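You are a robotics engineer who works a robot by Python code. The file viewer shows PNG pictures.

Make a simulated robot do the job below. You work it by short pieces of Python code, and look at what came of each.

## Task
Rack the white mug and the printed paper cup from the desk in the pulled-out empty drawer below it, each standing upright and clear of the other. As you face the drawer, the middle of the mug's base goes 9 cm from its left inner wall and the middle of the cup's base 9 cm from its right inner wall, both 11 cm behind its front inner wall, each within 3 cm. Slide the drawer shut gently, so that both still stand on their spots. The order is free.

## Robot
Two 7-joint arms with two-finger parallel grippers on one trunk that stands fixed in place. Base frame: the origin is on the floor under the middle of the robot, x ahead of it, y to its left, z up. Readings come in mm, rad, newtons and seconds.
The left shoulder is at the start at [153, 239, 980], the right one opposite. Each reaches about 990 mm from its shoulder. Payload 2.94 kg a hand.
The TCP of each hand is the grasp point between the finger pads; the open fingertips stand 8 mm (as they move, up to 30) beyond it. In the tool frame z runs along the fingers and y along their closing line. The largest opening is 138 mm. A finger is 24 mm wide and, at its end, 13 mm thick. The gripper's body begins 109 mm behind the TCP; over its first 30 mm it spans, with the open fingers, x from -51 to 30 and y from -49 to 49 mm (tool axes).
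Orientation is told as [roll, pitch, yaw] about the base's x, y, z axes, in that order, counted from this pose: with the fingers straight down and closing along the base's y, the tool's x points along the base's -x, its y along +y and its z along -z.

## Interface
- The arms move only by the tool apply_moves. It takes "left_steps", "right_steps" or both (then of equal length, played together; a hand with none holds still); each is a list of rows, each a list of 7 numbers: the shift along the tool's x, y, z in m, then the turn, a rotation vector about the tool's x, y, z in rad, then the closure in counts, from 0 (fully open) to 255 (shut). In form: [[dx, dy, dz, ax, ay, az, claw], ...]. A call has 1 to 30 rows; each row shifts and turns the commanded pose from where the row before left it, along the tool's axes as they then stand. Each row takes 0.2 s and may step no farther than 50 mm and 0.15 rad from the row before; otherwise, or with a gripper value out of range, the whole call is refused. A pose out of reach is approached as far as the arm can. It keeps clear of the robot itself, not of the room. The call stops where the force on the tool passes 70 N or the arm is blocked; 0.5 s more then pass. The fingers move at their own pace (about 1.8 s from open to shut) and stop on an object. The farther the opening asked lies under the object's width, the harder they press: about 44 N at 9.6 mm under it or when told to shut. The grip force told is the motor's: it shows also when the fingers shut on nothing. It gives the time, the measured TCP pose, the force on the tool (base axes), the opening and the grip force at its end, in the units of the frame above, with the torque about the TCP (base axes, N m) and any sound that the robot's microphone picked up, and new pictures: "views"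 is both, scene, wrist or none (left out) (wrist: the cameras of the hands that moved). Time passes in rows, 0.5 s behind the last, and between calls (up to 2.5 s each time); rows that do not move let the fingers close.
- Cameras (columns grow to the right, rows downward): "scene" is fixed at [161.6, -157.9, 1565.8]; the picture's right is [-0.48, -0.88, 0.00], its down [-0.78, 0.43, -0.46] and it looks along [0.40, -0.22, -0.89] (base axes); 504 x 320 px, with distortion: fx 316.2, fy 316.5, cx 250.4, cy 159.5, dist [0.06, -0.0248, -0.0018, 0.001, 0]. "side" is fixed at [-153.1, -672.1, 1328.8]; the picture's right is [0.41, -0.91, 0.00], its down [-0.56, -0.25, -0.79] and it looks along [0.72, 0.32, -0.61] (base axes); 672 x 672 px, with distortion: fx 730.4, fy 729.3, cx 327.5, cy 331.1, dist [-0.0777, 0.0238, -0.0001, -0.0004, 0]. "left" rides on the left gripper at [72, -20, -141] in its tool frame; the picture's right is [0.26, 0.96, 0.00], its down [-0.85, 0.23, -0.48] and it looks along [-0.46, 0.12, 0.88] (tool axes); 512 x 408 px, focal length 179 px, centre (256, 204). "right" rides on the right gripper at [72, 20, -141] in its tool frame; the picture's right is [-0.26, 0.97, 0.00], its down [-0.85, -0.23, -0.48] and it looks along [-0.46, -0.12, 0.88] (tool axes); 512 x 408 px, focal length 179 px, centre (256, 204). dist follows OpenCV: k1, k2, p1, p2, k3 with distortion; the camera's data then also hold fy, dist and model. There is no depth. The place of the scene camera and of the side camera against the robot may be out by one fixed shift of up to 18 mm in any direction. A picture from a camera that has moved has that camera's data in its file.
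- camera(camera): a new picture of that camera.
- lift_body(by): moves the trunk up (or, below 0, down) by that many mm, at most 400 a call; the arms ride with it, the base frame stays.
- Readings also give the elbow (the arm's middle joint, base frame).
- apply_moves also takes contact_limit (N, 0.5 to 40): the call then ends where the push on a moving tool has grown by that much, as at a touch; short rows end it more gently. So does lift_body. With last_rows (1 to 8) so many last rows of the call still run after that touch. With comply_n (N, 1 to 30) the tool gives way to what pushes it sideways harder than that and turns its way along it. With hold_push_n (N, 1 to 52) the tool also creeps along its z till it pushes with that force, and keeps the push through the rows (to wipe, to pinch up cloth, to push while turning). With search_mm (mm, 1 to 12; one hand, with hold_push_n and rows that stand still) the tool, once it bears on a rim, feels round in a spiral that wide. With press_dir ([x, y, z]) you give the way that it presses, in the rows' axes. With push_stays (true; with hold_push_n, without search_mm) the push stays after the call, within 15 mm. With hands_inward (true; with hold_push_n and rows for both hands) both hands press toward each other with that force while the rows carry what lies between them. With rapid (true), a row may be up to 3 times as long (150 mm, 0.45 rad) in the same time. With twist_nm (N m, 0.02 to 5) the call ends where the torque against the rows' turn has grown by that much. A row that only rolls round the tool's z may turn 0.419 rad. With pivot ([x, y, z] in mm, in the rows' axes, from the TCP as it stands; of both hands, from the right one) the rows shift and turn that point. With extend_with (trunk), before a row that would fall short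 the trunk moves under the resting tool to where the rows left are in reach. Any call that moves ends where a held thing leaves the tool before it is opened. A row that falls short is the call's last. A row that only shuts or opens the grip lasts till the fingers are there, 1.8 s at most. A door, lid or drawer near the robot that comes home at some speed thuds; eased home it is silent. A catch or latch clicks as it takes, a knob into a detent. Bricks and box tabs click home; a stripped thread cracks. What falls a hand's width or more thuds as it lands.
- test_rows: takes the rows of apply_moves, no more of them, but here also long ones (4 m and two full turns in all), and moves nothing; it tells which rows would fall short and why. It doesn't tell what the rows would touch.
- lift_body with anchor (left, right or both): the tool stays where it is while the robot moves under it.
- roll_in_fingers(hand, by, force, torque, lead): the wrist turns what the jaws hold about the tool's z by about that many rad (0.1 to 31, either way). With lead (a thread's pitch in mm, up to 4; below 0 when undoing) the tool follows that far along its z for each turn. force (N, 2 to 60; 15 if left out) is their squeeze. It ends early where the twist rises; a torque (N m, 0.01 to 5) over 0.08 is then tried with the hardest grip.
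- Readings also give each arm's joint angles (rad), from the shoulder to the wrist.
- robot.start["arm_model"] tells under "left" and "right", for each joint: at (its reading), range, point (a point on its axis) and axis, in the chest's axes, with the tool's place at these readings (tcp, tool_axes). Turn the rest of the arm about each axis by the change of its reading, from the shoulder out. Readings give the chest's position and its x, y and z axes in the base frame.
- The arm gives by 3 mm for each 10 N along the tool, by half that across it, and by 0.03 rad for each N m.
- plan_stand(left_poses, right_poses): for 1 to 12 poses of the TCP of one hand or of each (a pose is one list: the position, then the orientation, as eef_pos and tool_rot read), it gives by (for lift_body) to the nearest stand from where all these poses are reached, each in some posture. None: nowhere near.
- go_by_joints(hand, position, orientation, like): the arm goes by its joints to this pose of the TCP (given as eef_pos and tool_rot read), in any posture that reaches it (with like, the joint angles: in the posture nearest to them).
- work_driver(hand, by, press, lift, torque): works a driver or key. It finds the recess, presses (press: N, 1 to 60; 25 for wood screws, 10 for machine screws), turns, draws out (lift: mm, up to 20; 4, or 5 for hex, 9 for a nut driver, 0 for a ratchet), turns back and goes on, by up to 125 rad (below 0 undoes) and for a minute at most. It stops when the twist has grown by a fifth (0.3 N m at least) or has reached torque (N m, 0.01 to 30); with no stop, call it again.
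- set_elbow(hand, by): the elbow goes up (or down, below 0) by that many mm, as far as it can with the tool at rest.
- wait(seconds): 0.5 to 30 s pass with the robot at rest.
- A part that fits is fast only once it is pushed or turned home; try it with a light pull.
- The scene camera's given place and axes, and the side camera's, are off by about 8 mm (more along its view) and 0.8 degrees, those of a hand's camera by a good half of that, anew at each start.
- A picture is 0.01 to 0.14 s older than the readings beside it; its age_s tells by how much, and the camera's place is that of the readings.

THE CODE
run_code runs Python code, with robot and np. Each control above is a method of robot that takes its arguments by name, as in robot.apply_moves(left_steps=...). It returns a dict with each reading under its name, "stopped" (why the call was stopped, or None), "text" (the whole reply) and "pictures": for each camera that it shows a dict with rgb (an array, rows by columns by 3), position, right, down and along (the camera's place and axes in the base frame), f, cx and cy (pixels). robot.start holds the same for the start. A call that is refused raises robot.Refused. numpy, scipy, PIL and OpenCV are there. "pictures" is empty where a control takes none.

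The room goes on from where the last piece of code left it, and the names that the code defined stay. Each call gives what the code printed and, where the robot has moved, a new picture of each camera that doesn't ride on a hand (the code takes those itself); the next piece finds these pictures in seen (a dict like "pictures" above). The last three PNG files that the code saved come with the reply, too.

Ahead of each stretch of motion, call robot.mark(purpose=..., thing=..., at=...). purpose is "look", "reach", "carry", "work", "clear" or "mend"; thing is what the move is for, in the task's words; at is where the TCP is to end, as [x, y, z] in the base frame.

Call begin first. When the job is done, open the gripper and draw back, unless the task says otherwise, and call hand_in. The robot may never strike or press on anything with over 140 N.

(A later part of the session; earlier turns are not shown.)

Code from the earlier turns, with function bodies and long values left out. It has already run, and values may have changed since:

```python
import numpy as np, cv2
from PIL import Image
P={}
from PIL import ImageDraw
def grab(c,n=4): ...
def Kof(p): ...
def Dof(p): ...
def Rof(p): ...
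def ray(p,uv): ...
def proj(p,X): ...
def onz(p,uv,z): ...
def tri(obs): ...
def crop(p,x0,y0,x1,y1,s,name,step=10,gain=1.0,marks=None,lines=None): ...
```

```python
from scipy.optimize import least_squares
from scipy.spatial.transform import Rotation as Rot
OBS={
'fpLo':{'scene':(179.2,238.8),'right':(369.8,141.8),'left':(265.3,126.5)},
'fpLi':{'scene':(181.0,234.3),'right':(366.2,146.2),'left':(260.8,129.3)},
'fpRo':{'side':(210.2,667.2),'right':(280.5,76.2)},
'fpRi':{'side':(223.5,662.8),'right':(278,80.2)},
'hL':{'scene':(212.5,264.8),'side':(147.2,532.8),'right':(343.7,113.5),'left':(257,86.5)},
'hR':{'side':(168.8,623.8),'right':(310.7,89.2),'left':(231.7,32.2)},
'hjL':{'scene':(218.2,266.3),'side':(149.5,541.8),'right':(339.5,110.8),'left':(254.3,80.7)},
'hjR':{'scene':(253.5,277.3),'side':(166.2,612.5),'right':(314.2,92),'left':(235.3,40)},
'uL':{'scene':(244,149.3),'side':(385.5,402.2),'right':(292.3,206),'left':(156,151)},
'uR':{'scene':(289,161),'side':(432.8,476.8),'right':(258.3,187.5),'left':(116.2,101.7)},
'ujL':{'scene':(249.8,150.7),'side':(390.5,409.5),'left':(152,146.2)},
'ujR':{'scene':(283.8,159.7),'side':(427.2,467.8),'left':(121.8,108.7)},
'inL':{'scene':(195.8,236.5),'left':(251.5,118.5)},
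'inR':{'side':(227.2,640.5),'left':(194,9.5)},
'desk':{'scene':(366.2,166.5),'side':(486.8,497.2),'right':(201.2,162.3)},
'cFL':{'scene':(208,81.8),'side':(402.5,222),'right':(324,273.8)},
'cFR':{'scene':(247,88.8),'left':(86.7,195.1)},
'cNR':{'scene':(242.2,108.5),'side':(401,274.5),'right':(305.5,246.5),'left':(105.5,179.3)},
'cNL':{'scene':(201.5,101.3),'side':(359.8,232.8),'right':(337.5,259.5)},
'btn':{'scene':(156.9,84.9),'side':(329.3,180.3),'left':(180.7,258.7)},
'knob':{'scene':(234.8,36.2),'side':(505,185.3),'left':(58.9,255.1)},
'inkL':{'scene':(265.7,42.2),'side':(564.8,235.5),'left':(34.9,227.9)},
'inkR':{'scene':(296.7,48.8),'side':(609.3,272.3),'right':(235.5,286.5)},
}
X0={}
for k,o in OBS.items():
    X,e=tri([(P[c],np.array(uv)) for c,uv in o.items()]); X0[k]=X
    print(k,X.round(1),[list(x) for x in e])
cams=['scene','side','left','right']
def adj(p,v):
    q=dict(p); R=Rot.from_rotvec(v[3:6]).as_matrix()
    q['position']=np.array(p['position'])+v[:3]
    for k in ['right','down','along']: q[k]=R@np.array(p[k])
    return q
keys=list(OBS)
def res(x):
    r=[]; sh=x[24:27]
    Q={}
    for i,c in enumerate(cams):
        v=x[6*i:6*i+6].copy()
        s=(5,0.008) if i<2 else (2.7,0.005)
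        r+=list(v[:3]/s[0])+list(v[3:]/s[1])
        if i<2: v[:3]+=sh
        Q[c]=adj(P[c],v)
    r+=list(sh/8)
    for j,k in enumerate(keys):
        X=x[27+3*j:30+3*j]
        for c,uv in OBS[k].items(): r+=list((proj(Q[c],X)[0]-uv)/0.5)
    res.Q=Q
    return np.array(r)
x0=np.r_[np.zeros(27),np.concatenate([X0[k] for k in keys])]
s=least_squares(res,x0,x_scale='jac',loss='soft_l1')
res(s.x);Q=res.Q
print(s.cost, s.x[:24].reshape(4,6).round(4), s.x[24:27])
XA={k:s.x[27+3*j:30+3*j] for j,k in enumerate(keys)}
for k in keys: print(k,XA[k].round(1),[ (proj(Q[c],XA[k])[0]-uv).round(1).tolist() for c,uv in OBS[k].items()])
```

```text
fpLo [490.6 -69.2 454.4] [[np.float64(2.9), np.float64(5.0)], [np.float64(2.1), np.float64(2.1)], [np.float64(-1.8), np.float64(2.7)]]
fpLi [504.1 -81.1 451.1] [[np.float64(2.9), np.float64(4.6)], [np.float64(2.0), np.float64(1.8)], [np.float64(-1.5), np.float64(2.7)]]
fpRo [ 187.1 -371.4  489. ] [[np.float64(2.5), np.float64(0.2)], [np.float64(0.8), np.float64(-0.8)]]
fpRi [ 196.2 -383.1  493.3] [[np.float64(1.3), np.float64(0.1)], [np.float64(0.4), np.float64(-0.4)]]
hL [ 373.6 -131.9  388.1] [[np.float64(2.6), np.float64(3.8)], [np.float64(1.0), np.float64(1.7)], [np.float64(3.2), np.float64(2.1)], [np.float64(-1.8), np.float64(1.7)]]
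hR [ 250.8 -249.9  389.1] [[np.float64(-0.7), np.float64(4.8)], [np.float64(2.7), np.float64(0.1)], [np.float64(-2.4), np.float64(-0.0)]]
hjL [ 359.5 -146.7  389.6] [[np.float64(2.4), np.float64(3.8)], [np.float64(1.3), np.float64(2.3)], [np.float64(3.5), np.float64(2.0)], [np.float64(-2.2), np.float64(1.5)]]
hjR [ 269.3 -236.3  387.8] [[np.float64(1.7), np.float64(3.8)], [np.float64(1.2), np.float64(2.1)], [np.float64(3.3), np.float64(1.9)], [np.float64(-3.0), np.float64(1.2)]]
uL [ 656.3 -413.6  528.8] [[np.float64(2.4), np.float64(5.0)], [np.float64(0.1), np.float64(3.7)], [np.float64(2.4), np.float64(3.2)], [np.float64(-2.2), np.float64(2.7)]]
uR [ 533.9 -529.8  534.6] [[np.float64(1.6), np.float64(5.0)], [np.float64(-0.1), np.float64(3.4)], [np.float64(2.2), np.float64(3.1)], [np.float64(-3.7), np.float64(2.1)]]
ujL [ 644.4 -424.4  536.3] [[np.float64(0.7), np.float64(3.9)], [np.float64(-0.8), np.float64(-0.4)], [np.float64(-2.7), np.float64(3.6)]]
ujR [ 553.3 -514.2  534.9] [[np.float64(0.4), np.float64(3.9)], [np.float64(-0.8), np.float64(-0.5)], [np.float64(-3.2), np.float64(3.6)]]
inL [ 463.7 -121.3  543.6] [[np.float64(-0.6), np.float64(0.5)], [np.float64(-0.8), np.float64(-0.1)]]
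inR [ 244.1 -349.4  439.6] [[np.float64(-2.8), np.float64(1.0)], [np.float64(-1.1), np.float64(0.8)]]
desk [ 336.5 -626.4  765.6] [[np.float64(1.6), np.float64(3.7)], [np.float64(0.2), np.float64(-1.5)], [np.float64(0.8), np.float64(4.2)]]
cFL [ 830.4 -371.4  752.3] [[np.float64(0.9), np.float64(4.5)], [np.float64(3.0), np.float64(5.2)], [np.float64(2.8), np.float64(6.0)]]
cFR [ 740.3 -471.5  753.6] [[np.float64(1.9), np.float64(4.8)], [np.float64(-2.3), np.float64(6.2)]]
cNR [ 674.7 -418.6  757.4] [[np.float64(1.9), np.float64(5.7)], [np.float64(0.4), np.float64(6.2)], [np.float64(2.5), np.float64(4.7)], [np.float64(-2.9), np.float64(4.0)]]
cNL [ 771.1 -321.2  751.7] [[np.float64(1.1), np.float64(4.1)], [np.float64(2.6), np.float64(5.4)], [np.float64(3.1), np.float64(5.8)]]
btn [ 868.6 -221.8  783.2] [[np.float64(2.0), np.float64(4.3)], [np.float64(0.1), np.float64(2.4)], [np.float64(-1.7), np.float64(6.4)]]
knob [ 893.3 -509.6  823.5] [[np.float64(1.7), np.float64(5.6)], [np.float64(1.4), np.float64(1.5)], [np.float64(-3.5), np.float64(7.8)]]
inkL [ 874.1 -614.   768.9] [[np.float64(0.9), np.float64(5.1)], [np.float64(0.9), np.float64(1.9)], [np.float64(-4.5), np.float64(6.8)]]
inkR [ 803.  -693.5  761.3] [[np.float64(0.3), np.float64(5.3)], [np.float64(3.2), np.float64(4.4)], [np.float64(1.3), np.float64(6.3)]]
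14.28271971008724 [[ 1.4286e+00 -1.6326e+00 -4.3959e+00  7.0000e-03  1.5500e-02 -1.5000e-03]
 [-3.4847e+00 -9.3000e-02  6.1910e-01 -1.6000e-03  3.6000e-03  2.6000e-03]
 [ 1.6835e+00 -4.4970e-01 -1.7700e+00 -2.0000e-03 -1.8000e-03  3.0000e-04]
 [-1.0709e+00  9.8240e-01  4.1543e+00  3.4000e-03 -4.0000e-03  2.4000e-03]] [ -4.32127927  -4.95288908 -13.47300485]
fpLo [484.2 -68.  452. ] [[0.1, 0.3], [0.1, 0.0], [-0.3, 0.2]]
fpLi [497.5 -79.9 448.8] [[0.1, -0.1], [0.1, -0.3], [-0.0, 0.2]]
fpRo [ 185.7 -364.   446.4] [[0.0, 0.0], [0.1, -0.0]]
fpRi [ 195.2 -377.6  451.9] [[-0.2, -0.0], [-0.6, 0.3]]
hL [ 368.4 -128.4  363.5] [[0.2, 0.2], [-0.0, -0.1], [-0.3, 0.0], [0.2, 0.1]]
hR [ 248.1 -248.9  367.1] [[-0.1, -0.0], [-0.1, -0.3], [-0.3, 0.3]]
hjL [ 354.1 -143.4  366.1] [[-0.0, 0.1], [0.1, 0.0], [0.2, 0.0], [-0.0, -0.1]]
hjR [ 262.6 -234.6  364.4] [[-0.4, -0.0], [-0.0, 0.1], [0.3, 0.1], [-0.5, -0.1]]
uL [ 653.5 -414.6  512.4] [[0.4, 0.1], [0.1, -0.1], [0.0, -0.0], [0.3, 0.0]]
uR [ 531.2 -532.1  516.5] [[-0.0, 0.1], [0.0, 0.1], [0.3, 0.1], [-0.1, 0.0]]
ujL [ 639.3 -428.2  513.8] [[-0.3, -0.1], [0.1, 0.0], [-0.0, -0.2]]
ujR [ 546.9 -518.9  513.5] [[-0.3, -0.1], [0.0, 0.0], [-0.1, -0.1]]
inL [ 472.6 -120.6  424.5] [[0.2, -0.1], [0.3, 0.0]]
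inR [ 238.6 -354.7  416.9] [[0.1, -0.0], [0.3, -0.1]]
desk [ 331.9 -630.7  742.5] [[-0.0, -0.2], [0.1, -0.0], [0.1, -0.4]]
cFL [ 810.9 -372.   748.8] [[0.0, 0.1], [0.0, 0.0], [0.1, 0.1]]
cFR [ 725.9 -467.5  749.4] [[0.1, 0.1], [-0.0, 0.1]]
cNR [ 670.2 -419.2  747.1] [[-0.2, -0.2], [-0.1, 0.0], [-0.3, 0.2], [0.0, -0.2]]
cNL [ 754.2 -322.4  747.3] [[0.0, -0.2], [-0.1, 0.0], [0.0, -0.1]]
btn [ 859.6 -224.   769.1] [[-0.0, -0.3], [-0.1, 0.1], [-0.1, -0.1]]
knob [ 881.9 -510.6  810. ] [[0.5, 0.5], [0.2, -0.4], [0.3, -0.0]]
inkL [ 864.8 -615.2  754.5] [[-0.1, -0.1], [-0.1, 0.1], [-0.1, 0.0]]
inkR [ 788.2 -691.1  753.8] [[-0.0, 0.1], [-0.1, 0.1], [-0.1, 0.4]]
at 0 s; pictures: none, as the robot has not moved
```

```python
def cv(x0,y0,s,pts): return [(x0+X/s-.5,y0+Y/s-.5) for X,Y in pts]
def circ(c,r,z,n=180):
    t=np.linspace(0,2*np.pi,n); return np.c_[c[0]+r*np.cos(t),c[1]+r*np.sin(t),np.full(n,z)]
def fitcirc(obs,x0,zfix=None):
    def f(x):
        r=[]
        z=x[3] if zfix is None else zfix
        for p,pts in obs:
            for uv in pts:
                X=onz(p,uv,z); r.append(np.linalg.norm(X[:2]-x[:2])-x[2])
        return r
    s=least_squares(f,x0); return s.x,np.round(s.fun,1)
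mug_rim=[(Q['side'],cv(340,160,4,[(348,326),(604,342),(490,397),(400,376),(570,383),(385,278),(560,287)])),
 (Q['scene'],cv(190,25,6,[(419,372),(593,372),(506,298),(505,440),(445,318),(568,322),(445,420),(568,420)])),
 (Q['right'],cv(160,150,6,[(637,708),(817,703),(730,641),(725,771),(665,660),(790,657),(665,754),(790,752)])),
 (Q['left'],cv(0,110,5,[(190,345),(125,401),(0,175),(100,207),(160,270),(50,380)]))]
cup_rim=[(Q['side'],cv(340,160,4,[(523,600),(867,632),(670,508),(725,717),(590,682),(800,540),(570,532),(820,696)])),
 (Q['scene'],cv(190,25,6,[(761,482),(973,497),(860,401),(860,577),(795,422),(935,428),(790,545)])),
 (Q['right'],cv(160,150,6,[(287,522),(527,528),(400,436),(415,618),(325,460),(485,462),(325,588),(495,592)]))]
mr,e=fitcirc(mug_rim,[600,-480,40,840]);print(mr,e)
cr,e=fitcirc(cup_rim,[480,-550,45,860]);print(cr,e)
print(fitcirc([(Q['side'],cv(340,160,4,[(333,565),(360,602),(400,623),(450,633),(490,631)])),(Q['scene'],cv(190,25,6,[(418,500),(450,536),(495,547),(540,534)])),(Q['left'],cv(0,110,5,[(405,255),(390,205),(340,160),(290,141),(390,305)]))],[600,-480,40,747],747))
print(fitcirc([(Q['side'],cv(340,160,4,[(536,930),(565,966),(610,985),(660,991),(710,978),(738,950)])),(Q['right'],cv(160,150,6,[(440,325),(410,330),(470,332)]))],[480,-550,30,747],747))
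# drawer model: origin = mid of the front inner wall
def D(x,a,b,z):
    th=x[2]; din=np.array([np.cos(th),np.sin(th)]); dl=np.array([-din[1],din[0]])
    return np.r_[x[:2]+a*din+b*dl,z]
LN=[# cam, kind, points
('side','Lfloor',cv(130,370,3,[(175,405),(500,310),(825,215)])),
('side','Ltop',cv(130,370,3,[(152,271),(460,185),(757,102)])),
('side','Rtop',cv(130,370,3,[(293,813),(700,675),(1072,548)])),
('side','Ftop',cv(130,370,3,[(293,813),(175,405),(138,288)])),
('left','Rfloor',cv(85,0,6,[(190,598),(470,361),(700,168)])),
('left','Rtop',cv(85,0,6,[(119,535),(400,287),(657,60)])),
('left','Ftop',cv(85,0,6,[(657,60),(1002,714)])),
('left','Ltop',cv(85,0,6,[(1002,714),(552,1003)])),
('right','Lfloor',cv(190,60,6,[(906,467),(615,855)])),
('right','Ffloor',cv(190,60,6,[(906,467),(570,232)])),
('right','Ltop',cv(190,60,6,[(978,487),(650,898)])),
('right','Rtop',cv(190,60,6,[(562,226),(292,707)])),
('scene','Ltop',cv(170,125,6,[(158,672),(357,117)])),
('scene','Lfloor',cv(170,125,6,[(200,665),(260,497),(335,290)])),
('scene','Rtop',cv(170,125,6,[(838,240),(718,795)])),
]
def line(x,kind):
    w=x[3]/2; z=x[4] if kind.endswith('top') else x[5]
    if kind[0]=='L': return D(x,0,w,z),D(x,350,w,z)
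    if kind[0]=='R': return D(x,0,-w,z),D(x,350,-w,z)
    return D(x,0,w,z),D(x,0,-w,z)
def fd(x):
    r=[]
    for c,k,pts in LN:
        A,B=line(x,k)
        for uv in pts:
            o,d=ray(Q[c],uv); n=np.cross(B-A,d); n/=np.linalg.norm(n); r.append(n@(A-o))
    return r
s2=least_squares(fd,[355,-237,-0.785,331,420,310]); dx=s2.x; print(dx,np.degrees(dx[2]),np.round(s2.fun,1))
print('mug goal',D(dx,110,dx[3]/2-90,dx[5]),'cup goal',D(dx,110,-dx[3]/2+90,dx[5]))
din=np.array([np.cos(dx[2]),np.sin(dx[2]),0]); dl=np.array([-din[1],din[0],0]); O=np.r_[dx[:2],0]
def toD(X): X=np.array(X)-O; return np.array([X@din,X@dl,X[2]])
for k in XA: print(k,toD(XA[k]).round(1))
print(toD([mr[0],mr[1],mr[3]]),toD([cr[0],cr[1],cr[3]]))
```

```text
[ 634.18319486 -503.35803816   40.85776991  841.81021316] [-0.1 -0.9  0.6 -0.3  0.1 -0.8 -0.8 -0.4 -0.   0.   1.2 -0.9 -0.7  1.1
  0.7 -0.3 -1.  -0.8  1.2  0.2 -1.3 -0.3  1.6 -1.4  1.2 -1.2  2.6 -0.4
  1.2]
[ 490.67503767 -601.66090822   45.83229829  856.97111   ] [-1.3  0.6  1.9  0.8 -0.1  3.2 -1.4  0.2  0.3  0.3 -0.5  3.4 -1.9 -0.7
  2.7  0.4 -0.2 -1.9 -1.1 -2.1 -1.2 -0.4 -1.1]
(array([ 635.34060777, -502.58255944,   37.02053223,  747.        ]), array([ 0.6, -0.8, -0.9, -0.7, -0.5,  0.9, -0.4, -0.4,  0.7, -2.4,  1.1,
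        1.2,  1. ,  0.5]))
(array([ 490.11422774, -602.7674863 ,   30.86257626,  747.        ]), array([-0.6,  0.8,  0.4,  0.5,  0.1, -0.1, -0.5, -1.3,  0.5]))
[ 356.62585446 -237.73760701   -0.78404845  332.82472492  419.24893115
  307.07397364] -44.92266716081655 [ 0.6 -0.7 -1.3 -0.6 -2.4 -3.9  1.   1.2  2.9  1.3 -0.5  0.8 -0.4 -0.6
 -1.3  0.1 -0.5 -0.9  0.2 -0.6  2.   1.6  0.7 -1.  -0.8 -0.4  1.1  2.5
 -0.7  1.1  0.1 -1.  -0.6 -0.1  1.3 -1.8  0.4]
mug goal [ 488.47123572 -261.30972142  307.07397364] cup goal [ 380.55378932 -369.51887681  307.07397364]
fpLo [-29.5 210.3 452. ]
fpLi [-11.7 211.3 448.8]
fpRo [ -31.9 -210.1  446.4]
fpRi [ -15.5 -213.1  451.9]
hL [-68.9  85.7 363.5]
hR [-69.  -84.5 367.1]
hjL [-68.5  65.  366.1]
hjR [-68.8 -64.2 364.4]
uL [335.1  84.4 512.4]
uR [331.5 -85.2 516.5]
ujL [334.6  64.7 513.8]
ujR [333.3 -64.7 513.5]
inL [ -0.6 164.8 424.5]
inR [  -1.  -166.2  416.9]
desk [ 260.  -295.7  742.5]
cFL [416.5 225.7 748.8]
cFR [423.7  98.1 749.4]
cNR [350.2  92.9 747.1]
cNL [341.3 220.8 747.3]
btn [346.4 364.9 769.1]
knob [564.6 177.8 810. ]
inkL [626.4  91.6 754.5]
inkR [625.7 -16.2 753.8]
[384.09572828   7.92225798 841.81021316] [ 351.90001013 -163.02065991  856.97111   ]
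at 0 s; pictures: none, as the robot has not moved
```

```python
ph,e=fitcirc([(Q['right'],cv(160,150,6,[(62,700),(245,712),(150,642),(165,777),(95,755),(220,668)])),(Q['side'],cv(340,160,4,[(1127,612),(1230,545),(1160,560),(1200,700),(1300,732)])),(Q['scene'],cv(190,25,6,[(935,255),(1010,198),(960,212)]))],[550,-720,42,845]);print('pen holder',ph,toD([ph[0],ph[1],ph[3]]),e)
X,e=tri([(Q['scene'],np.array(cv(190,25,6,[(622,410)])[0])),(Q['side'],np.array(cv(340,160,4,[(548,436)])[0])),(Q['right'],np.array(cv(160,150,6,[(628,645)])[0]))]);print('handle top',X,toD(X),e)
R0=np.diag([-1.,1,-1])
def Rrpy(r): return Rot.from_euler('xyz',r).as_matrix()@R0
def rpy(R): return Rot.from_matrix(R@R0.T).as_euler('xyz')
def W(a,b,z): return O+a*din+b*dl+np.array([0,0,z])
last=robot.start
def cur(): return np.array(last['right_eef_pos'],float),Rrpy(last['right_tool_rot'])
def torows(poses,start=None):
    p,R=start if start is not None else cur(); rows=[]
    for q,S,g in poses:
        rows.append([*(R.T@(q-p)/1000),*Rot.from_matrix(R.T@S).as_rotvec(),float(g)]); p,R=q,S
    return [[float(v) for v in r] for r in rows]
yaw=dx[2]+np.pi/2
Rg=Rrpy([0,0,yaw])
def tilt(th,R=Rg): return Rot.from_rotvec(-dl*np.radians(th)).as_matrix()@R
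print(Rg.round(2),tilt(35).round(2))
def T(poses):
    r=robot.test_rows(right_steps=torows(poses)); print(r['text']); return r
T([(W(384,8,900),Rg,30),(W(384,8,822),Rg,30),(W(384,8,860),Rg,30),(W(140,8,850),Rg,30),(W(120,20,650),Rg,30),(W(110,76,500),Rg,30),(W(110,76,382),Rg,30),(W(110,76,480),Rg,30),(W(130,-100,880),Rg,30),(W(352,-163,920),Rg,30),(W(352,-163,857),Rg,30),(W(140,-100,890),Rg,30),(W(110,-76,417),Rg,30),(W(110,-76,520),Rg,30),(W(-110,0,500),tilt(35),30),(W(-80,0,380),tilt(35),30),(W(120,0,380),tilt(35),30),(W(325,0,380),tilt(35),30)])
```

```text
pen holder [ 567.3108731  -751.7830796    41.97824209  841.73555398] [ 512.17185371 -215.19971478  841.73555398] [-2.7 -0.8 -1.   3.   1.6  0.5 -1.2  1.3 -0.2  1.3  1.8  0.4 -2.8 -1.2]
handle top [ 588.99043542 -538.91758371  837.76878318] [377.20695437 -49.16899862 837.76878318] [array([-0.2,  0.1]), array([-0. , -0.6]), array([-0.3, -0.1])]
[[-0.71 -0.71  0.  ]
 [-0.71  0.71  0.  ]
 [ 0.    0.   -1.  ]] [[-0.71 -0.58  0.41]
 [-0.71  0.58 -0.41]
 [-0.   -0.57 -0.82]]
right hand would fall short: row 5, 6, 9, 10, 13, 14, 15, 16, 17, 18 (row 5: joint 4 at its end (1 is at the shoulder); short by 152.0 mm and 0.0 rad; another posture of the arm reaches the last pose; with extend_with the robot looks for a place from which the rows are in reach)
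at 0 s; pictures: scene, side
```

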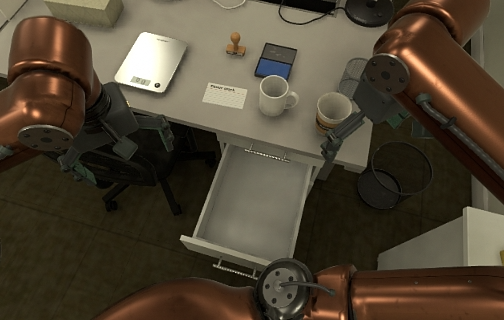

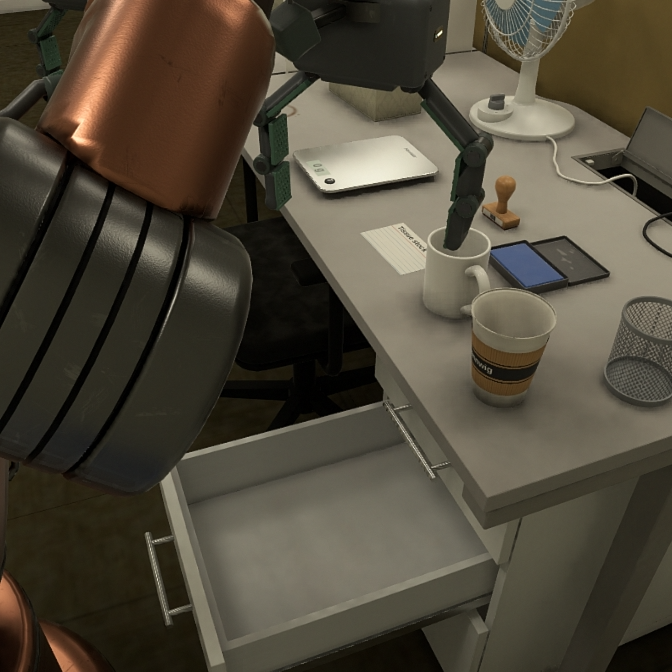

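```python
def PS(poses):
    r=robot.plan_stand(right_poses=[[*map(float,p),*map(float,rpy(R))] for p,R in poses]); print(r['text']); return r
key=[(W(384,8,822),Rg),(W(140,40,850),Rg),(W(130,60,720),Rg),(W(110,76,382),Rg),(W(352,-163,857),Rg),(W(140,-90,870),Rg),(W(140,-80,780),Rg),(W(130,-76,700),Rg),(W(110,-76,600),Rg),(W(110,-76,417),Rg),(W(-80,0,380),tilt(30)),(W(325,0,380),tilt(40))]
PS(key); PS(key[:10]); PS(key[:4]); 
for th in (0,15,25,35,45):
    print(th); PS([(W(-80,0,380),tilt(th))]); PS([(W(325,0,380),tilt(th))])
T([(W(384,8,900),Rg,30),(W(384,8,822),Rg,30),(W(384,8,860),Rg,30),(W(150,40,850),Rg,30),(W(145,55,720),Rg,30),(W(110,76,500),Rg,30),(W(110,76,382),Rg,30),(W(110,76,480),Rg,30),(W(145,55,720),Rg,30),(W(160,0,880),Rg,30),(W(352,-163,920),Rg,30),(W(352,-163,857),Rg,30)])
T([(W(352,-163,920),Rg,30),(W(352,-163,857),Rg,30),(W(352,-163,880),Rg,30),(W(155,-20,880),Rg,30),(W(150,40,780),Rg,30),(W(150,40,680),Rg,30),(W(140,0,580),Rg,30),(W(110,-76,480),Rg,30),(W(110,-76,417),Rg,30)])
```

```text
by: 0.0
by: 0.0
by: 0.0
0
by: 0.0
by: 0.0
15
by: 0.0
by: 0.0
25
by: 0.0
by: 0.0
35
by: 0.0
by: 0.0
45
by: None
by: 0.0
every row is in reach
every row is in reach
at 0 s; pictures: scene, side
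```

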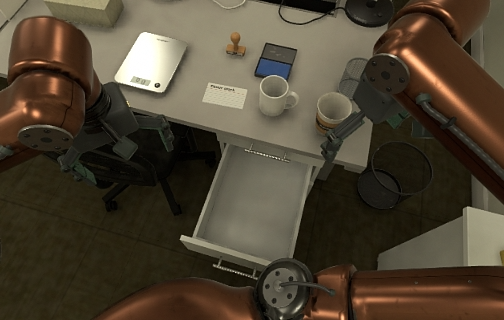

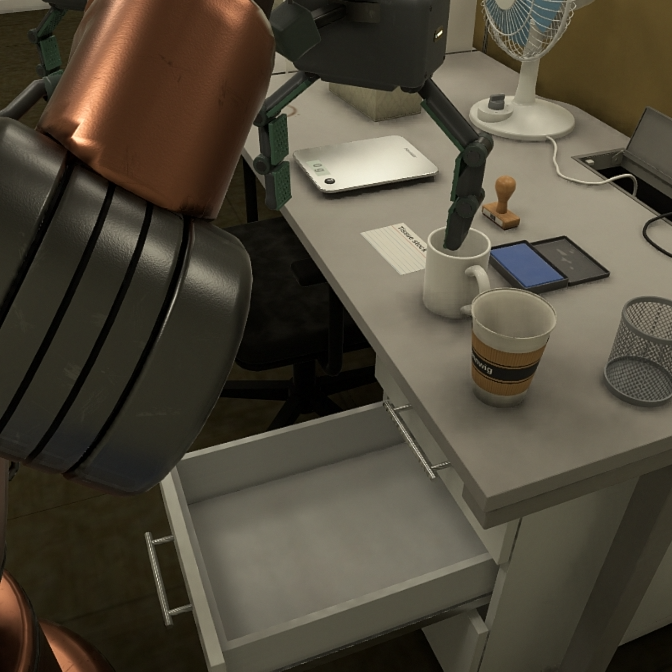

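```python
AM=robot.start['arm_model']
def fk(q,side='right',rd=None):
    rd=rd or last; m=AM[side]; R=np.eye(3); t=np.zeros(3); pts=[]
    for i in range(7):
        p=np.array(m['point'][i]); pts.append(R@p+t)
        Ri=Rot.from_rotvec(np.array(m['axis'][i])*(q[i]-m['at'][i])).as_matrix()
        t=R@(p-Ri@p)+t; R=R@Ri
    C=np.array(rd['chest axes']).T; c=np.array(rd['chest position'])
    return C@(R@np.array(m['tcp'])+t)+c, C@R@np.array(m['tool_axes']).T, np.array(pts)@C.T+c
p,R,pts=fk(last['right_joint angles']); print(p,R.round(2),pts.round(0)); print([toD(x).round(0) for x in pts])
p,R,ptsL=fk(last['left_joint angles'],'left'); print([toD(x).round(0) for x in ptsL],toD(p))
q=np.array(last['right_joint angles']); q[3]=2.513; pts=fk(q)[2]; print('min dist',np.linalg.norm(pts[5]-pts[1]))
rng=np.array(AM['right']['range'])
def iks(p,R,n=30):
    out=[]; rs=np.random.RandomState(0)
    for i in range(n):
        f=lambda q:(lambda a:np.r_[a[0]-p,300*Rot.from_matrix(a[1].T@R).as_rotvec()])(fk(q))
        s=least_squares(f,rs.uniform(rng[:,0],rng[:,1]),bounds=(rng[:,0],rng[:,1]),max_nfev=40)
        if s.cost<1: out.append(s.x)
    return out
for nm,(p,R) in {'mug':(W(384,8,822),Rg),'mid':(W(145,55,720),Rg),'mugdown':(W(110,76,382),Rg),'cupdown':(W(110,-76,417),Rg),'h0':(W(-80,0,380),tilt(30)),'h1':(W(325,0,380),tilt(35))}.items():
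    print(nm)
    for q in sorted(iks(p,R,14),key=lambda q:q[1]): print(q.round(2),toD(fk(q)[2][3]).round(0))
```

```text
[ 321.36559916 -489.59586644 1038.16574982] [[-1. -0. -0.]
 [-0.  1. -0.]
 [ 0. -0. -1.]] [[ 125. -174.  955.]
 [ 151. -243.  966.]
 [  94. -322. 1022.]
 [ -13. -510. 1173.]
 [  87. -498. 1229.]
 [ 322. -489. 1295.]
 [ 322. -489. 1240.]]
[array([-209., -119.,  955.]), array([-142., -149.,  966.]), array([-126., -245., 1022.]), array([ -69., -454., 1173.]), array([  -7., -374., 1229.]), array([ 153., -203., 1295.]), array([ 153., -203., 1240.])]
[array([-456.,  129.,  955.]), array([-482.,  193.,  981.]), array([-409.,  272., 1014.]), array([-222.,  434., 1106.]), array([-154.,  363., 1165.]), array([   0.,  203., 1265.]), array([1.00e+00, 2.03e+02, 1.21e+03])] [7.69779513e-01 2.02662371e+02 1.00826145e+03]
min dist 327.17121641016445
mug
[1.78 0.15 1.42 1.78 1.63 2.01 0.83] [ 87. 149. 934.]
[ 1.85  0.18  1.46  1.37 -1.42 -1.93 -1.91] [ 90. 149. 961.]
[ 1.81  0.18  1.41  1.37 -1.37 -1.97 -1.91] [ 93. 146. 949.]
[ 2.04  0.19  1.75  1.37 -1.66 -1.72 -1.92] [  75.  157. 1026.]
[2.72 0.72 2.53 1.63 0.43 0.94 1.42] [  80.  -25. 1261.]
[-0.42  2.42  0.23  1.3  -0.69  1.23  2.21] [ 143. -227. 1172.]
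mid
[ 2.34 -0.39  2.2   2.11 -1.64 -1.39 -2.  ] [-151.  227. 1035.]
[ 0.99  1.52 -0.58  2.48  1.63 -1.6   0.44] [ 203. -299.  965.]
[ 1.64  1.67 -1.35  2.51  1.65 -1.34  0.42] [ 194. -292. 1054.]
mugdown
[ 0.41 -0.4   0.37  1.82 -0.42 -1.73 -1.11] [-223.  -30.  611.]
[ 1.83 -0.4   2.53  1.72 -1.15 -0.88 -1.99] [-110.  214.  870.]
[ 1.84 -0.39  2.54  1.72 -1.15 -0.87 -1.99] [-108.  214.  872.]
[ 0.44  0.78 -0.46  1.77 -2.4   1.51  2.94] [  86. -270.  682.]
[ 0.61  0.99 -1.01  2.05  0.75 -1.34  0.35] [ 142. -265.  741.]
[ 0.72  1.05 -1.16  2.05  0.78 -1.25  0.43] [ 165. -252.  768.]
[ 0.89  1.09 -1.18  1.74 -2.09  1.12 -3.  ] [ 192. -220.  804.]
[ 1.04  1.11 -1.38  1.73 -2.03  1.02 -2.94] [ 207. -197.  832.]
cupdown
[ 1.53 -0.39  2.19  2.03 -0.87 -1.3  -2.33] [-99. 179. 788.]
[ 1.57 -0.39  2.52  2.29  2.52  1.29  0.44] [-104.  183.  794.]
[ 0.03  0.02  0.16  2.18  0.07 -1.92 -0.91] [-196. -229.  586.]
[ 0.12  1.19 -0.39  2.01 -2.2   1.26  2.97] [  95. -401.  797.]
[ 0.13  1.2  -0.4   2.01 -2.19  1.25  2.98] [  98. -400.  800.]
[ 0.23  1.33 -0.84  2.3   0.7  -1.15  0.32] [ 123. -393.  837.]
h0
[-0.44 -0.01 -0.7   2.   -0.92 -1.27 -0.15] [-345. -315.  662.]
[-0.37  0.09 -0.77  2.01 -0.87 -1.37 -0.06] [-307. -331.  649.]
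[ 0.02  0.49 -1.18  2.07 -0.56 -1.75  0.42] [-110. -335.  621.]
[ 0.99  0.59 -1.77  2.12 -2.82  1.89 -1.97] [119. -81. 701.]
[ 0.94  0.6  -1.73  2.13 -2.86  1.9  -2.03] [117. -97. 695.]
[ 0.27  0.61 -1.43  2.12 -0.36 -1.87  0.7 ] [ -19. -295.  627.]
h1
[ 0.56 -0.34  0.78  1.64 -0.54 -0.98 -1.33] [-172.  -16.  610.]
[ 1.46 -0.32  2.1   1.64 -0.53 -0.65 -2.34] [-72. 165. 772.]
[ 0.24  0.14  0.09  1.67 -0.32 -1.18 -0.71] [-112. -198.  582.]
[ 0.45  1.04 -0.93  1.77  0.12 -1.19  0.36] [ 123. -314.  744.]
[ 1.53  1.06 -2.51  1.79  0.22 -0.9   1.37] [ 230. -122.  919.]
[ 1.23  1.18 -1.75  1.66 -2.64  0.99 -2.5 ] [ 222. -189.  882.]
at 0 s; pictures: none, as the robot has not moved
```

```python
for bb,aa in ((-70,150),(-30,150),(0,150),(20,150)):
    print(aa,bb,end=' ')
    T([(W(352,-163,920),Rg,30),(W(352,-163,857),Rg,30),(W(352,-163,880),Rg,30),(W(aa+5,bb-20,880),Rg,30),(W(aa,bb,780),Rg,30),(W(aa,bb,720),Rg,30),(W(aa,bb,660),Rg,30),(W(135,min(bb,-20),570),Rg,30),(W(110,-76,480),Rg,30),(W(110,-76,417),Rg,30)])
pre=[(W(352,-163,880),Rg,30),(W(155,-20,880),Rg,30),(W(150,40,780),Rg,30),(W(150,40,680),Rg,30),(W(140,0,580),Rg,30),(W(110,-76,480),Rg,30),(W(110,-76,417),Rg,30),(W(110,-76,480),Rg,30)]
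for th in (0,10,20,30,35):
    print(th,end=' ')
    T(pre+[(W(20,-30,500),tilt(th*.3),200),(W(-80,0,490),tilt(th*.7),200),(W(-95,0,430),tilt(th),200),(W(-80,0,380),tilt(th),200),(W(0,0,380),tilt(th),200),(W(120,0,380),tilt(max(th,20)),200),(W(325,0,380),tilt(35),200)])
```

```text
150 -70 right hand would fall short: row 5, 6, 7, 8, 9, 10 (row 5: joint 2, 4 at its end (1 is at the shoulder); short by 35.0 mm and 0.0 rad; another posture of the arm reaches the last pose; with extend_with the robot looks for a place from which the rows are in reach)
150 -30 right hand would fall short: row 6, 7, 8, 10 (row 6: joint 2, 4 at its end (1 is at the shoulder); short by 21.0 mm and 0.0 rad; another posture of the arm reaches the last pose; with extend_with the robot looks for a place from which the rows are in reach)
150 0 right hand would fall short: row 6, 7, 8, 9, 10 (row 6: joint 4 at its end (1 is at the shoulder); short by 47.0 mm and 0.0 rad; another posture of the arm reaches the last pose; with extend_with the robot looks for a place from which the rows are in reach)
150 20 every row is in reach
0 right hand would fall short: row 9, 10 (row 9: joint 4, 6 at its end (1 is at the shoulder); short by 33.0 mm and 0.0 rad; another posture of the arm reaches the last pose; with extend_with the robot looks for a place from which the rows are in reach)
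10 right hand would fall short: row 9, 10 (row 9: joint 4, 6 at its end (1 is at the shoulder); short by 39.0 mm and 0.017 rad; another posture of the arm reaches the last pose; with extend_with the robot looks for a place from which the rows are in reach)
20 right hand would fall short: row 9, 10, 11 (row 9: joint 4, 6 at its end (1 is at the shoulder); short by 39.0 mm and 0.035 rad; another posture of the arm reaches the last pose; with extend_with the robot looks for a place from which the rows are in reach)
30 right hand would fall short: row 9, 10, 11 (row 9: joint 4, 6 at its end (1 is at the shoulder); short by 33.0 mm and 0.052 rad; another posture of the arm reaches the last pose; with extend_with the robot looks for a place from which the rows are in reach)
35 right hand would fall short: row 10, 11, 12 (row 10: the arm would meet the robot's body; short by 35.0 mm and 0.087 rad; another posture of the arm reaches the last pose; with extend_with the robot looks for a place from which the rows are in reach)
at 0 s; pictures: scene, side
```

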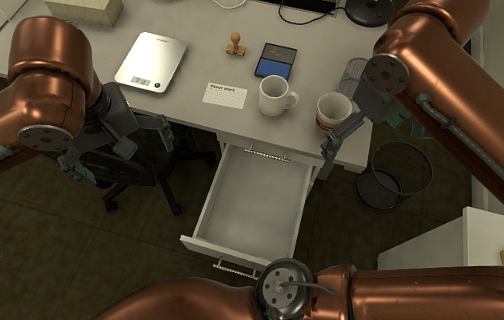

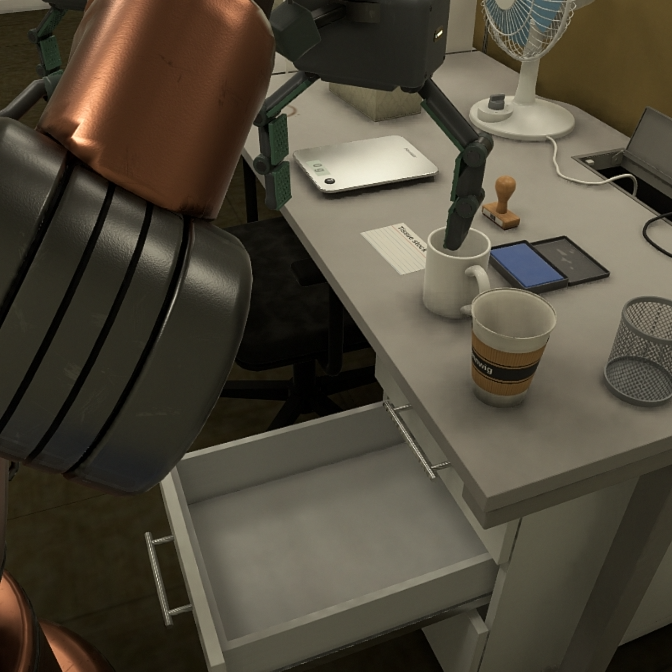

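```python
pre=[(W(384,8,860),Rg,30),(W(150,40,850),Rg,30),(W(145,55,720),Rg,30),(W(110,76,500),Rg,30),(W(110,76,382),Rg,30),(W(110,76,470),Rg,30)]
for bb in (0,30):
  for th in (15,25,30,35):
    print(bb,th,end=' ')
    T(pre+[(W(40,70,505),tilt(th*.3),200),(W(-60,50,500),tilt(th*.6),200),(W(-95,bb+10,440),tilt(th*.9),200),(W(-95,bb,410),tilt(th),200),(W(-78,bb,380),tilt(th),200),(W(0,bb,380),tilt(th),200),(W(120,bb,380),tilt(max(th,20)),200),(W(325,bb,380),tilt(35),200)])
```

```text
0 15 right hand would fall short: row 8 (row 8: joint 4, 6 at its end (1 is at the shoulder); short by 43.0 mm and 0.035 rad; another posture of the arm reaches the last pose; with extend_with the robot looks for a place from which the rows are in reach)
0 25 right hand would fall short: row 8 (row 8: joint 4, 6 at its end (1 is at the shoulder); short by 46.0 mm and 0.052 rad; another posture of the arm reaches the last pose; with extend_with the robot looks for a place from which the rows are in reach)
0 30 right hand would fall short: row 8 (row 8: joint 4, 6 at its end (1 is at the shoulder); short by 46.0 mm and 0.07 rad; another posture of the arm reaches the last pose; with extend_with the robot looks for a place from which the rows are in reach)
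0 35 right hand would fall short: row 8 (row 8: joint 4, 6 at its end (1 is at the shoulder); short by 50.0 mm and 0.105 rad; another posture of the arm reaches the last pose; with extend_with the robot looks for a place from which the rows are in reach)
30 15 right hand would fall short: row 8 (row 8: joint 4, 6 at its end (1 is at the shoulder); short by 43.0 mm and 0.035 rad; another posture of the arm reaches the last pose; with extend_with the robot looks for a place from which the rows are in reach)
30 25 right hand would fall short: row 8 (row 8: joint 4, 6 at its end (1 is at the shoulder); short by 46.0 mm and 0.052 rad; another posture of the arm reaches the last pose; with extend_with the robot looks for a place from which the rows are in reach)
30 30 right hand would fall short: row 8 (row 8: joint 4, 6 at its end (1 is at the shoulder); short by 46.0 mm and 0.07 rad; another posture of the arm reaches the last pose; with extend_with the robot looks for a place from which the rows are in reach)
30 35 right hand would fall short: row 8 (row 8: joint 4, 6 at its end (1 is at the shoulder); short by 50.0 mm and 0.105 rad; another posture of the arm reaches the last pose; with extend_with the robot looks for a place from which the rows are in reach)
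at 0 s; pictures: scene, side
```

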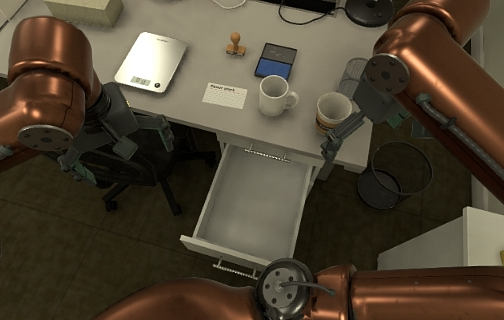

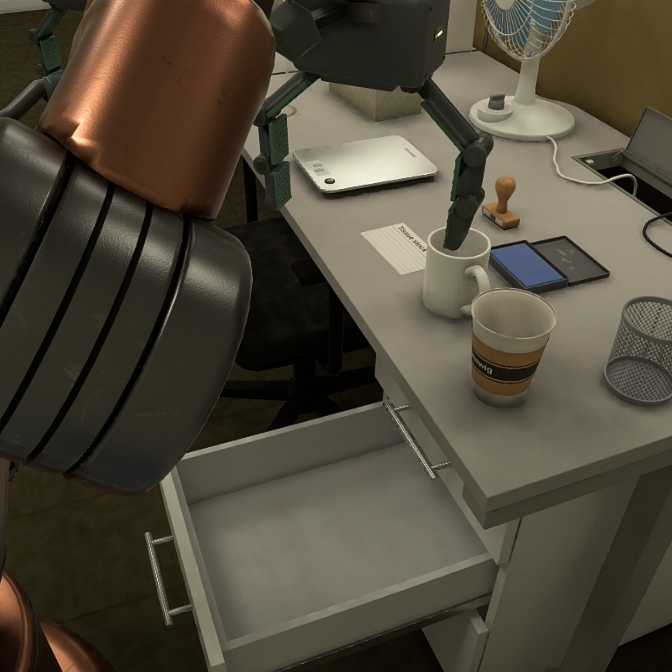

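```python
for b1,z1 in ((76,492),(100,495),(120,500)):
    th=30;bb=20
    print(b1,z1,end=' ')
    T(pre+[(W(20,b1,z1),tilt(th*.3),200),(W(-55,b1,z1-5),tilt(th*.6),200),(W(-95,b1-20,450),tilt(th*.9),200),(W(-95,bb,410),tilt(th),200),(W(-78,bb,380),tilt(th),200),(W(0,bb,380),tilt(th),200),(W(120,bb,380),tilt(max(th,20)),200),(W(325,bb,380),tilt(35),200)])
from scipy.interpolate import PchipInterpolator
def path(wps,vmax=45,acc=14,g0=None,start=None,vend=0,rotmax=0.12):
    """smooth rows through waypoints (pos,R,grip); vmax in mm per row"""
    p0,Rs=start if start is not None else cur()
    g0=GRIP if g0 is None else g0
    Y=[np.r_[p0,0,0,0,g0]]+[np.r_[p,Rot.from_matrix(Rs.T@R).as_rotvec(),g] for p,R,g in wps]
    Y=np.array(Y); k=vmax/rotmax
    seg=lambda Y:np.maximum(np.linalg.norm(np.diff(Y[:,:3],axis=0),axis=1),k*np.linalg.norm(np.diff(Y[:,3:6],axis=0),axis=1))
    u=np.r_[0,np.cumsum(seg(Y)+1e-6)]; F=PchipInterpolator(u,Y)
    uu=np.linspace(0,u[-1],1000); S=np.r_[0,np.cumsum(seg(F(uu))+1e-9)]; L=S[-1]
    n=1
    while True:
        i=np.arange(n); v=np.minimum(vmax,np.minimum(acc*(i+.7),vend+acc*(n-i-.5)))
        if v.sum()>=L: break
        n+=1
    s=np.cumsum(v)/v.sum()*L; Z=F(np.interp(s,S,uu))
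    return [(z[:3],Rs@Rot.from_rotvec(z[3:6]).as_matrix(),float(np.clip(round(z[6]),0,255))) for z in Z]
GRIP=0
def show(r):
    print('stopped:',r['stopped'],'| t',r['time_s'],'| tcpD',toD(r['right_eef_pos']).round(1),'rot',r['right_tool_rot'],'| F',r['right_wrist_force'],'T',r['right_ft_torque'],'| gap',r['right_finger_gap'],r['right_finger_force'],'| elbowD',toD(r['right_elbow']).round(0),'q',r['right_joint angles'],'chest',r['chest position'])
    for l in r['text'].splitlines():
        if not l.startswith(('left_','right_','time_s','chest','trunk')): print('  >',l)
def go(poses,test=True,**kw):
    global last,GRIP
    rows=torows(poses)
    if test:
        t=robot.test_rows(right_steps=rows)['text']
        if 'every row is in reach' not in t: print('NOT MOVED',len(rows),t); return None
    last=robot.apply_moves(right_steps=rows,**kw); GRIP=poses[-1][2]; show(last); return last
cupD=toD([490.4,-602.2,857]); mugD=toD([634.8,-503,842]); print(cupD,mugD)
ps=path([(W(cupD[0]-15,cupD[1]-3,950),Rg,25),(W(cupD[0],cupD[1],905),Rg,25)]); print(len(ps)); T(ps)
```

```text
76 492 every row is in reach
100 495 every row is in reach
120 500 every row is in reach
[ 352.08594741 -163.59658785  857.        ] [384.27963438   8.61132869 842.        ]
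12
every row is in reach
at 0 s; pictures: scene, side
```

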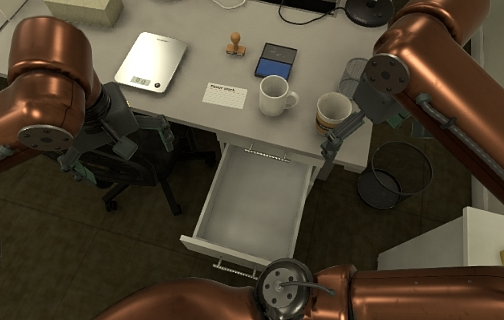

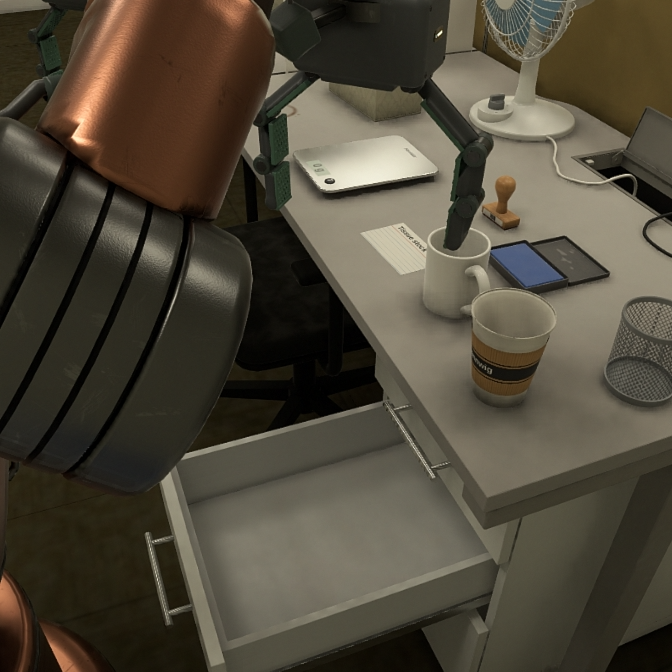

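```python
robot.mark(purpose='reach',thing='printed paper cup',at=W(cupD[0],cupD[1],857).tolist())
go(ps)
# mount correction of the right hand camera, from the adjustment
Rc0=Rof(P['right']); dRc=Rc0.T@Rof(Q['right']); dpc=Rc0.T@(Q['right']['position']-P['right']['position'])
def fixcam(p,c):
    q=dict(p)
    if c=='right':
        R=Rof(p); q['position']=np.array(p['position'])+R@dpc; R=R@dRc
        q['right'],q['down'],q['along']=R.T
    else:
        for k in ['position','right','down','along']: q[k]=Q[c][k]
    return q
def look(c,n=3): 
    p=grab(c,n); q=fixcam(p,c); q['raw']={k:v for k,v in p.items() if k!='rgb'}; return q
r1=look('right'); s1=look('side')
cupW=W(*cupD); mugW=W(*mugD)
L=lambda p:[proj(p,circ(cupW,46,857)),proj(p,circ(cupW,31,747)),proj(p,circ(mugW,40.8,842))]
crop(r1,60,40,460,340,3,'a.png',step=20,lines=L(r1))
```

```text
stopped: None | t 3.5 | tcpD [ 352.7 -164.8  904.5] rot [0.002, 0.001, 0.784] | F [-0.1, 0.1, 0.9] T [-0.01, 0.0, -0.01] | gap 125.6 0.1 | elbowD [  87. -400. 1125.] q [1.257, 2.131, -0.81, 1.852, 2.047, -1.642, -0.578] chest [106.4, -0.0, 960.8]
  > right joints allow a turn about the tool's z of: [3.665, -2.443]
at 4 s; pictures: scene, side, a.png
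```

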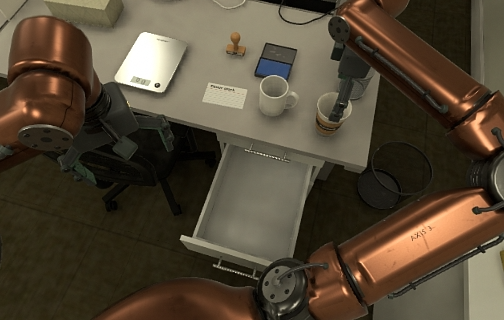

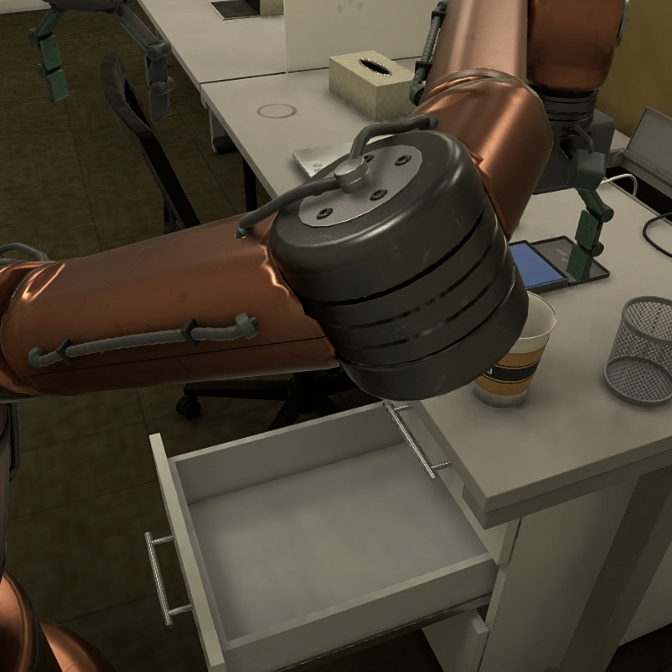

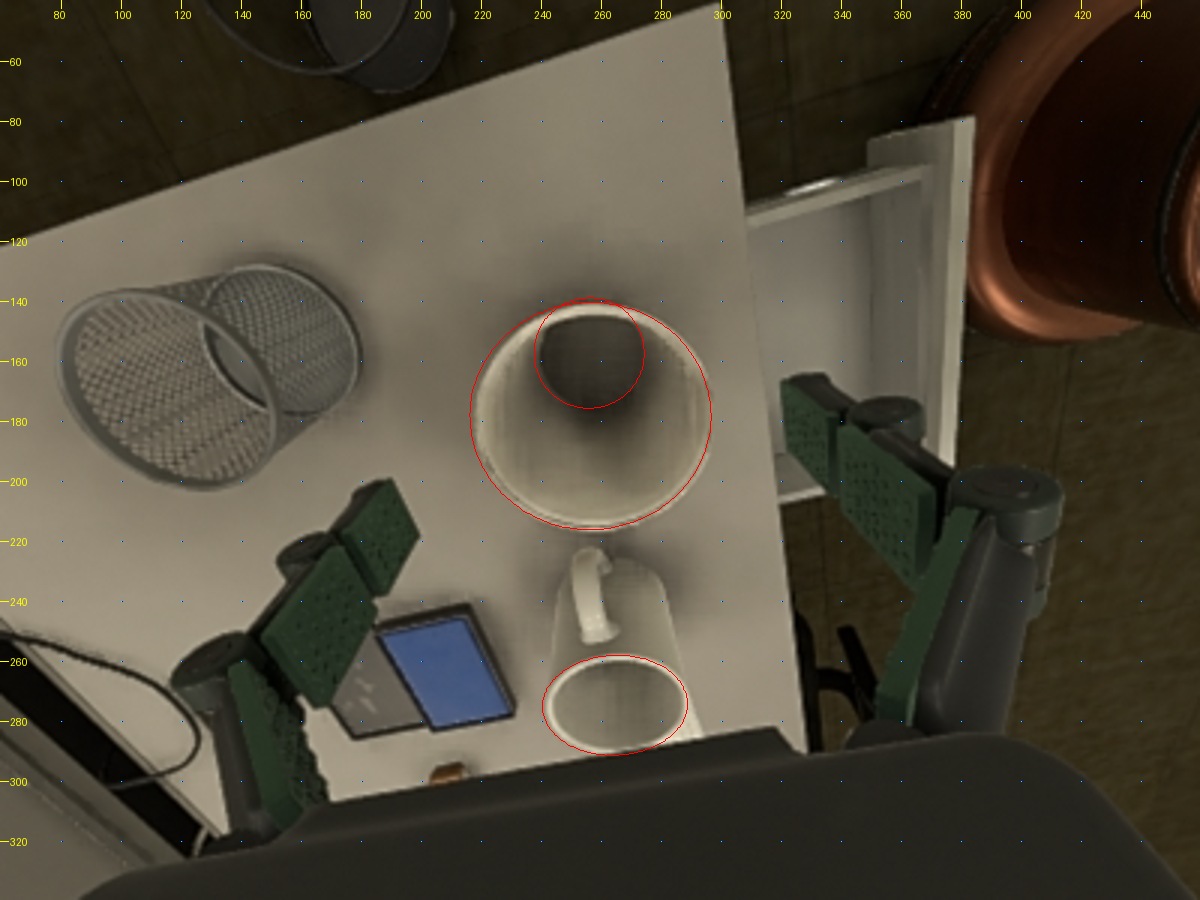

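```python
def padpt(p,uv,y):
    t,R=cur(); o,d=ray(p,uv); o=R.T@(o-t); d=R.T@d; return (o+d*(y-o[1])/d[1]).round(1)
for uv in cv(60,40,3,[(782,385),(787,450),(828,418),(830,492),(841,428),(843,503),(920,488),(913,578)]): print(padpt(r1,uv,62.8))
for uv in cv(60,40,3,[(390,481),(420,535),(355,535),(388,595),(340,548),(377,607),(270,640),(320,707)]): print(padpt(r1,uv,-62.8))
crop(r1,200,125,315,300,6,'a.png',gain=1.3)
```

```text
[11.5 62.8 10.3]
[-11.1  62.8  11.9]
[ 14.5  62.8 -25. ]
[ -7.2  62.8 -23.3]
[ 14.9  62.8 -32.5]
[ -5.8  62.8 -31.5]
[ 17.   62.8 -65.1]
[ -3.9  62.8 -63.6]
[ 13.  -62.8   8.7]
[ -9.7 -62.8  10.5]
[ 12.2 -62.8 -22. ]
[ -9.  -62.8 -22.5]
[ 13.7 -62.8 -30.4]
[ -7.3 -62.8 -29.6]
[ 14.6 -62.8 -64.3]
[ -5.9 -62.8 -64.2]
at 4 s; pictures: a.png
```

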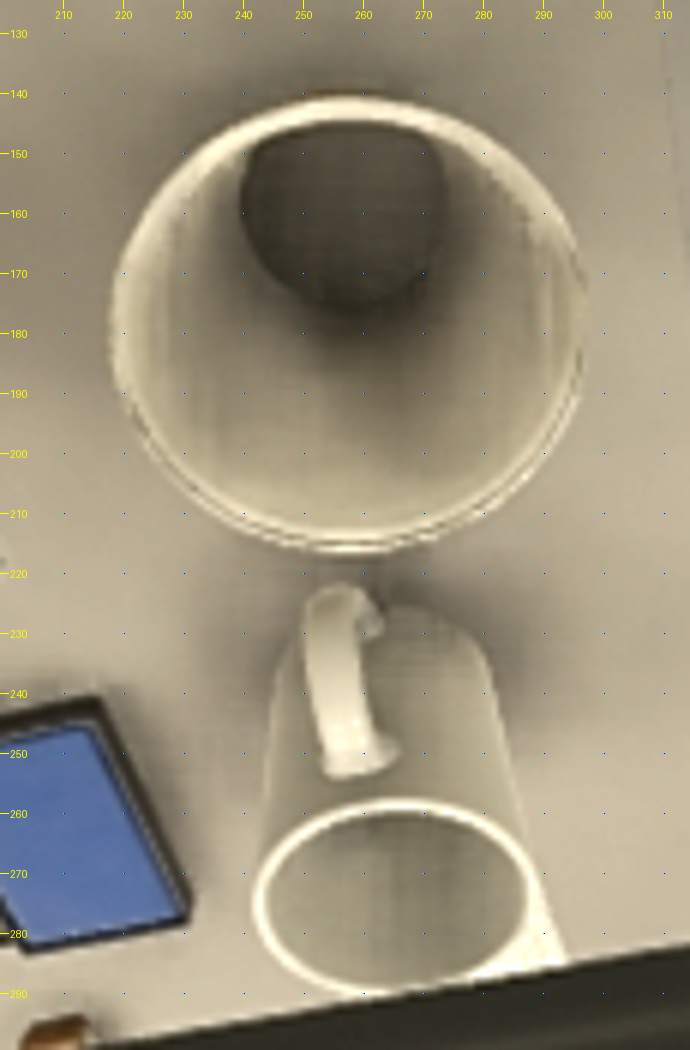

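```python
c1=[(r1,cv(200,125,6,[(108,335),(588,320),(350,97),(350,555),(180,168),(520,163),(175,487),(520,487)]))]
x,e=fitcirc(c1,cr,857); print(x,toD([x[0],x[1],857]),e)
x2,e=fitcirc(c1*3+cup_rim,cr); print(x2,toD([x2[0],x2[1],x2[3]]))
cupD=toD([x[0],x[1],857]); cupD[1]+=0.7
go(path([(W(cupD[0],cupD[1],858),Rg,62)],vmax=18,acc=8))
r2=look('right'); crop(r2,120,90,420,330,3,'a.png',step=20,gain=1.3,lines=L(r2))
```

```text
[ 490.51794973 -600.37163552   46.2821632   856.97111   ] [ 350.8783602  -162.21870472  857.        ] [-0.2 -0.5  0.4  0.2 -0.3  0.3  0.1  0.1]
[ 490.12556173 -600.99912227   45.93607115  857.70204782] [ 351.0436266  -162.9400888   857.70204782]
stopped: None | t 5.0 | tcpD [ 351.2 -160.8  858.6] rot [0.0, 0.0, 0.794] | F [0.1, -0.7, 1.1] T [0.0, -0.01, 0.03] | gap 103.9 0.1 | elbowD [  88. -400. 1126.] q [1.211, 2.142, -0.885, 1.925, 2.023, -1.503, -0.574] chest [106.3, -0.0, 960.8]
  > right joints allow a turn about the tool's z of: [3.84, -2.443]
at 5 s; pictures: scene, side, a.png
```

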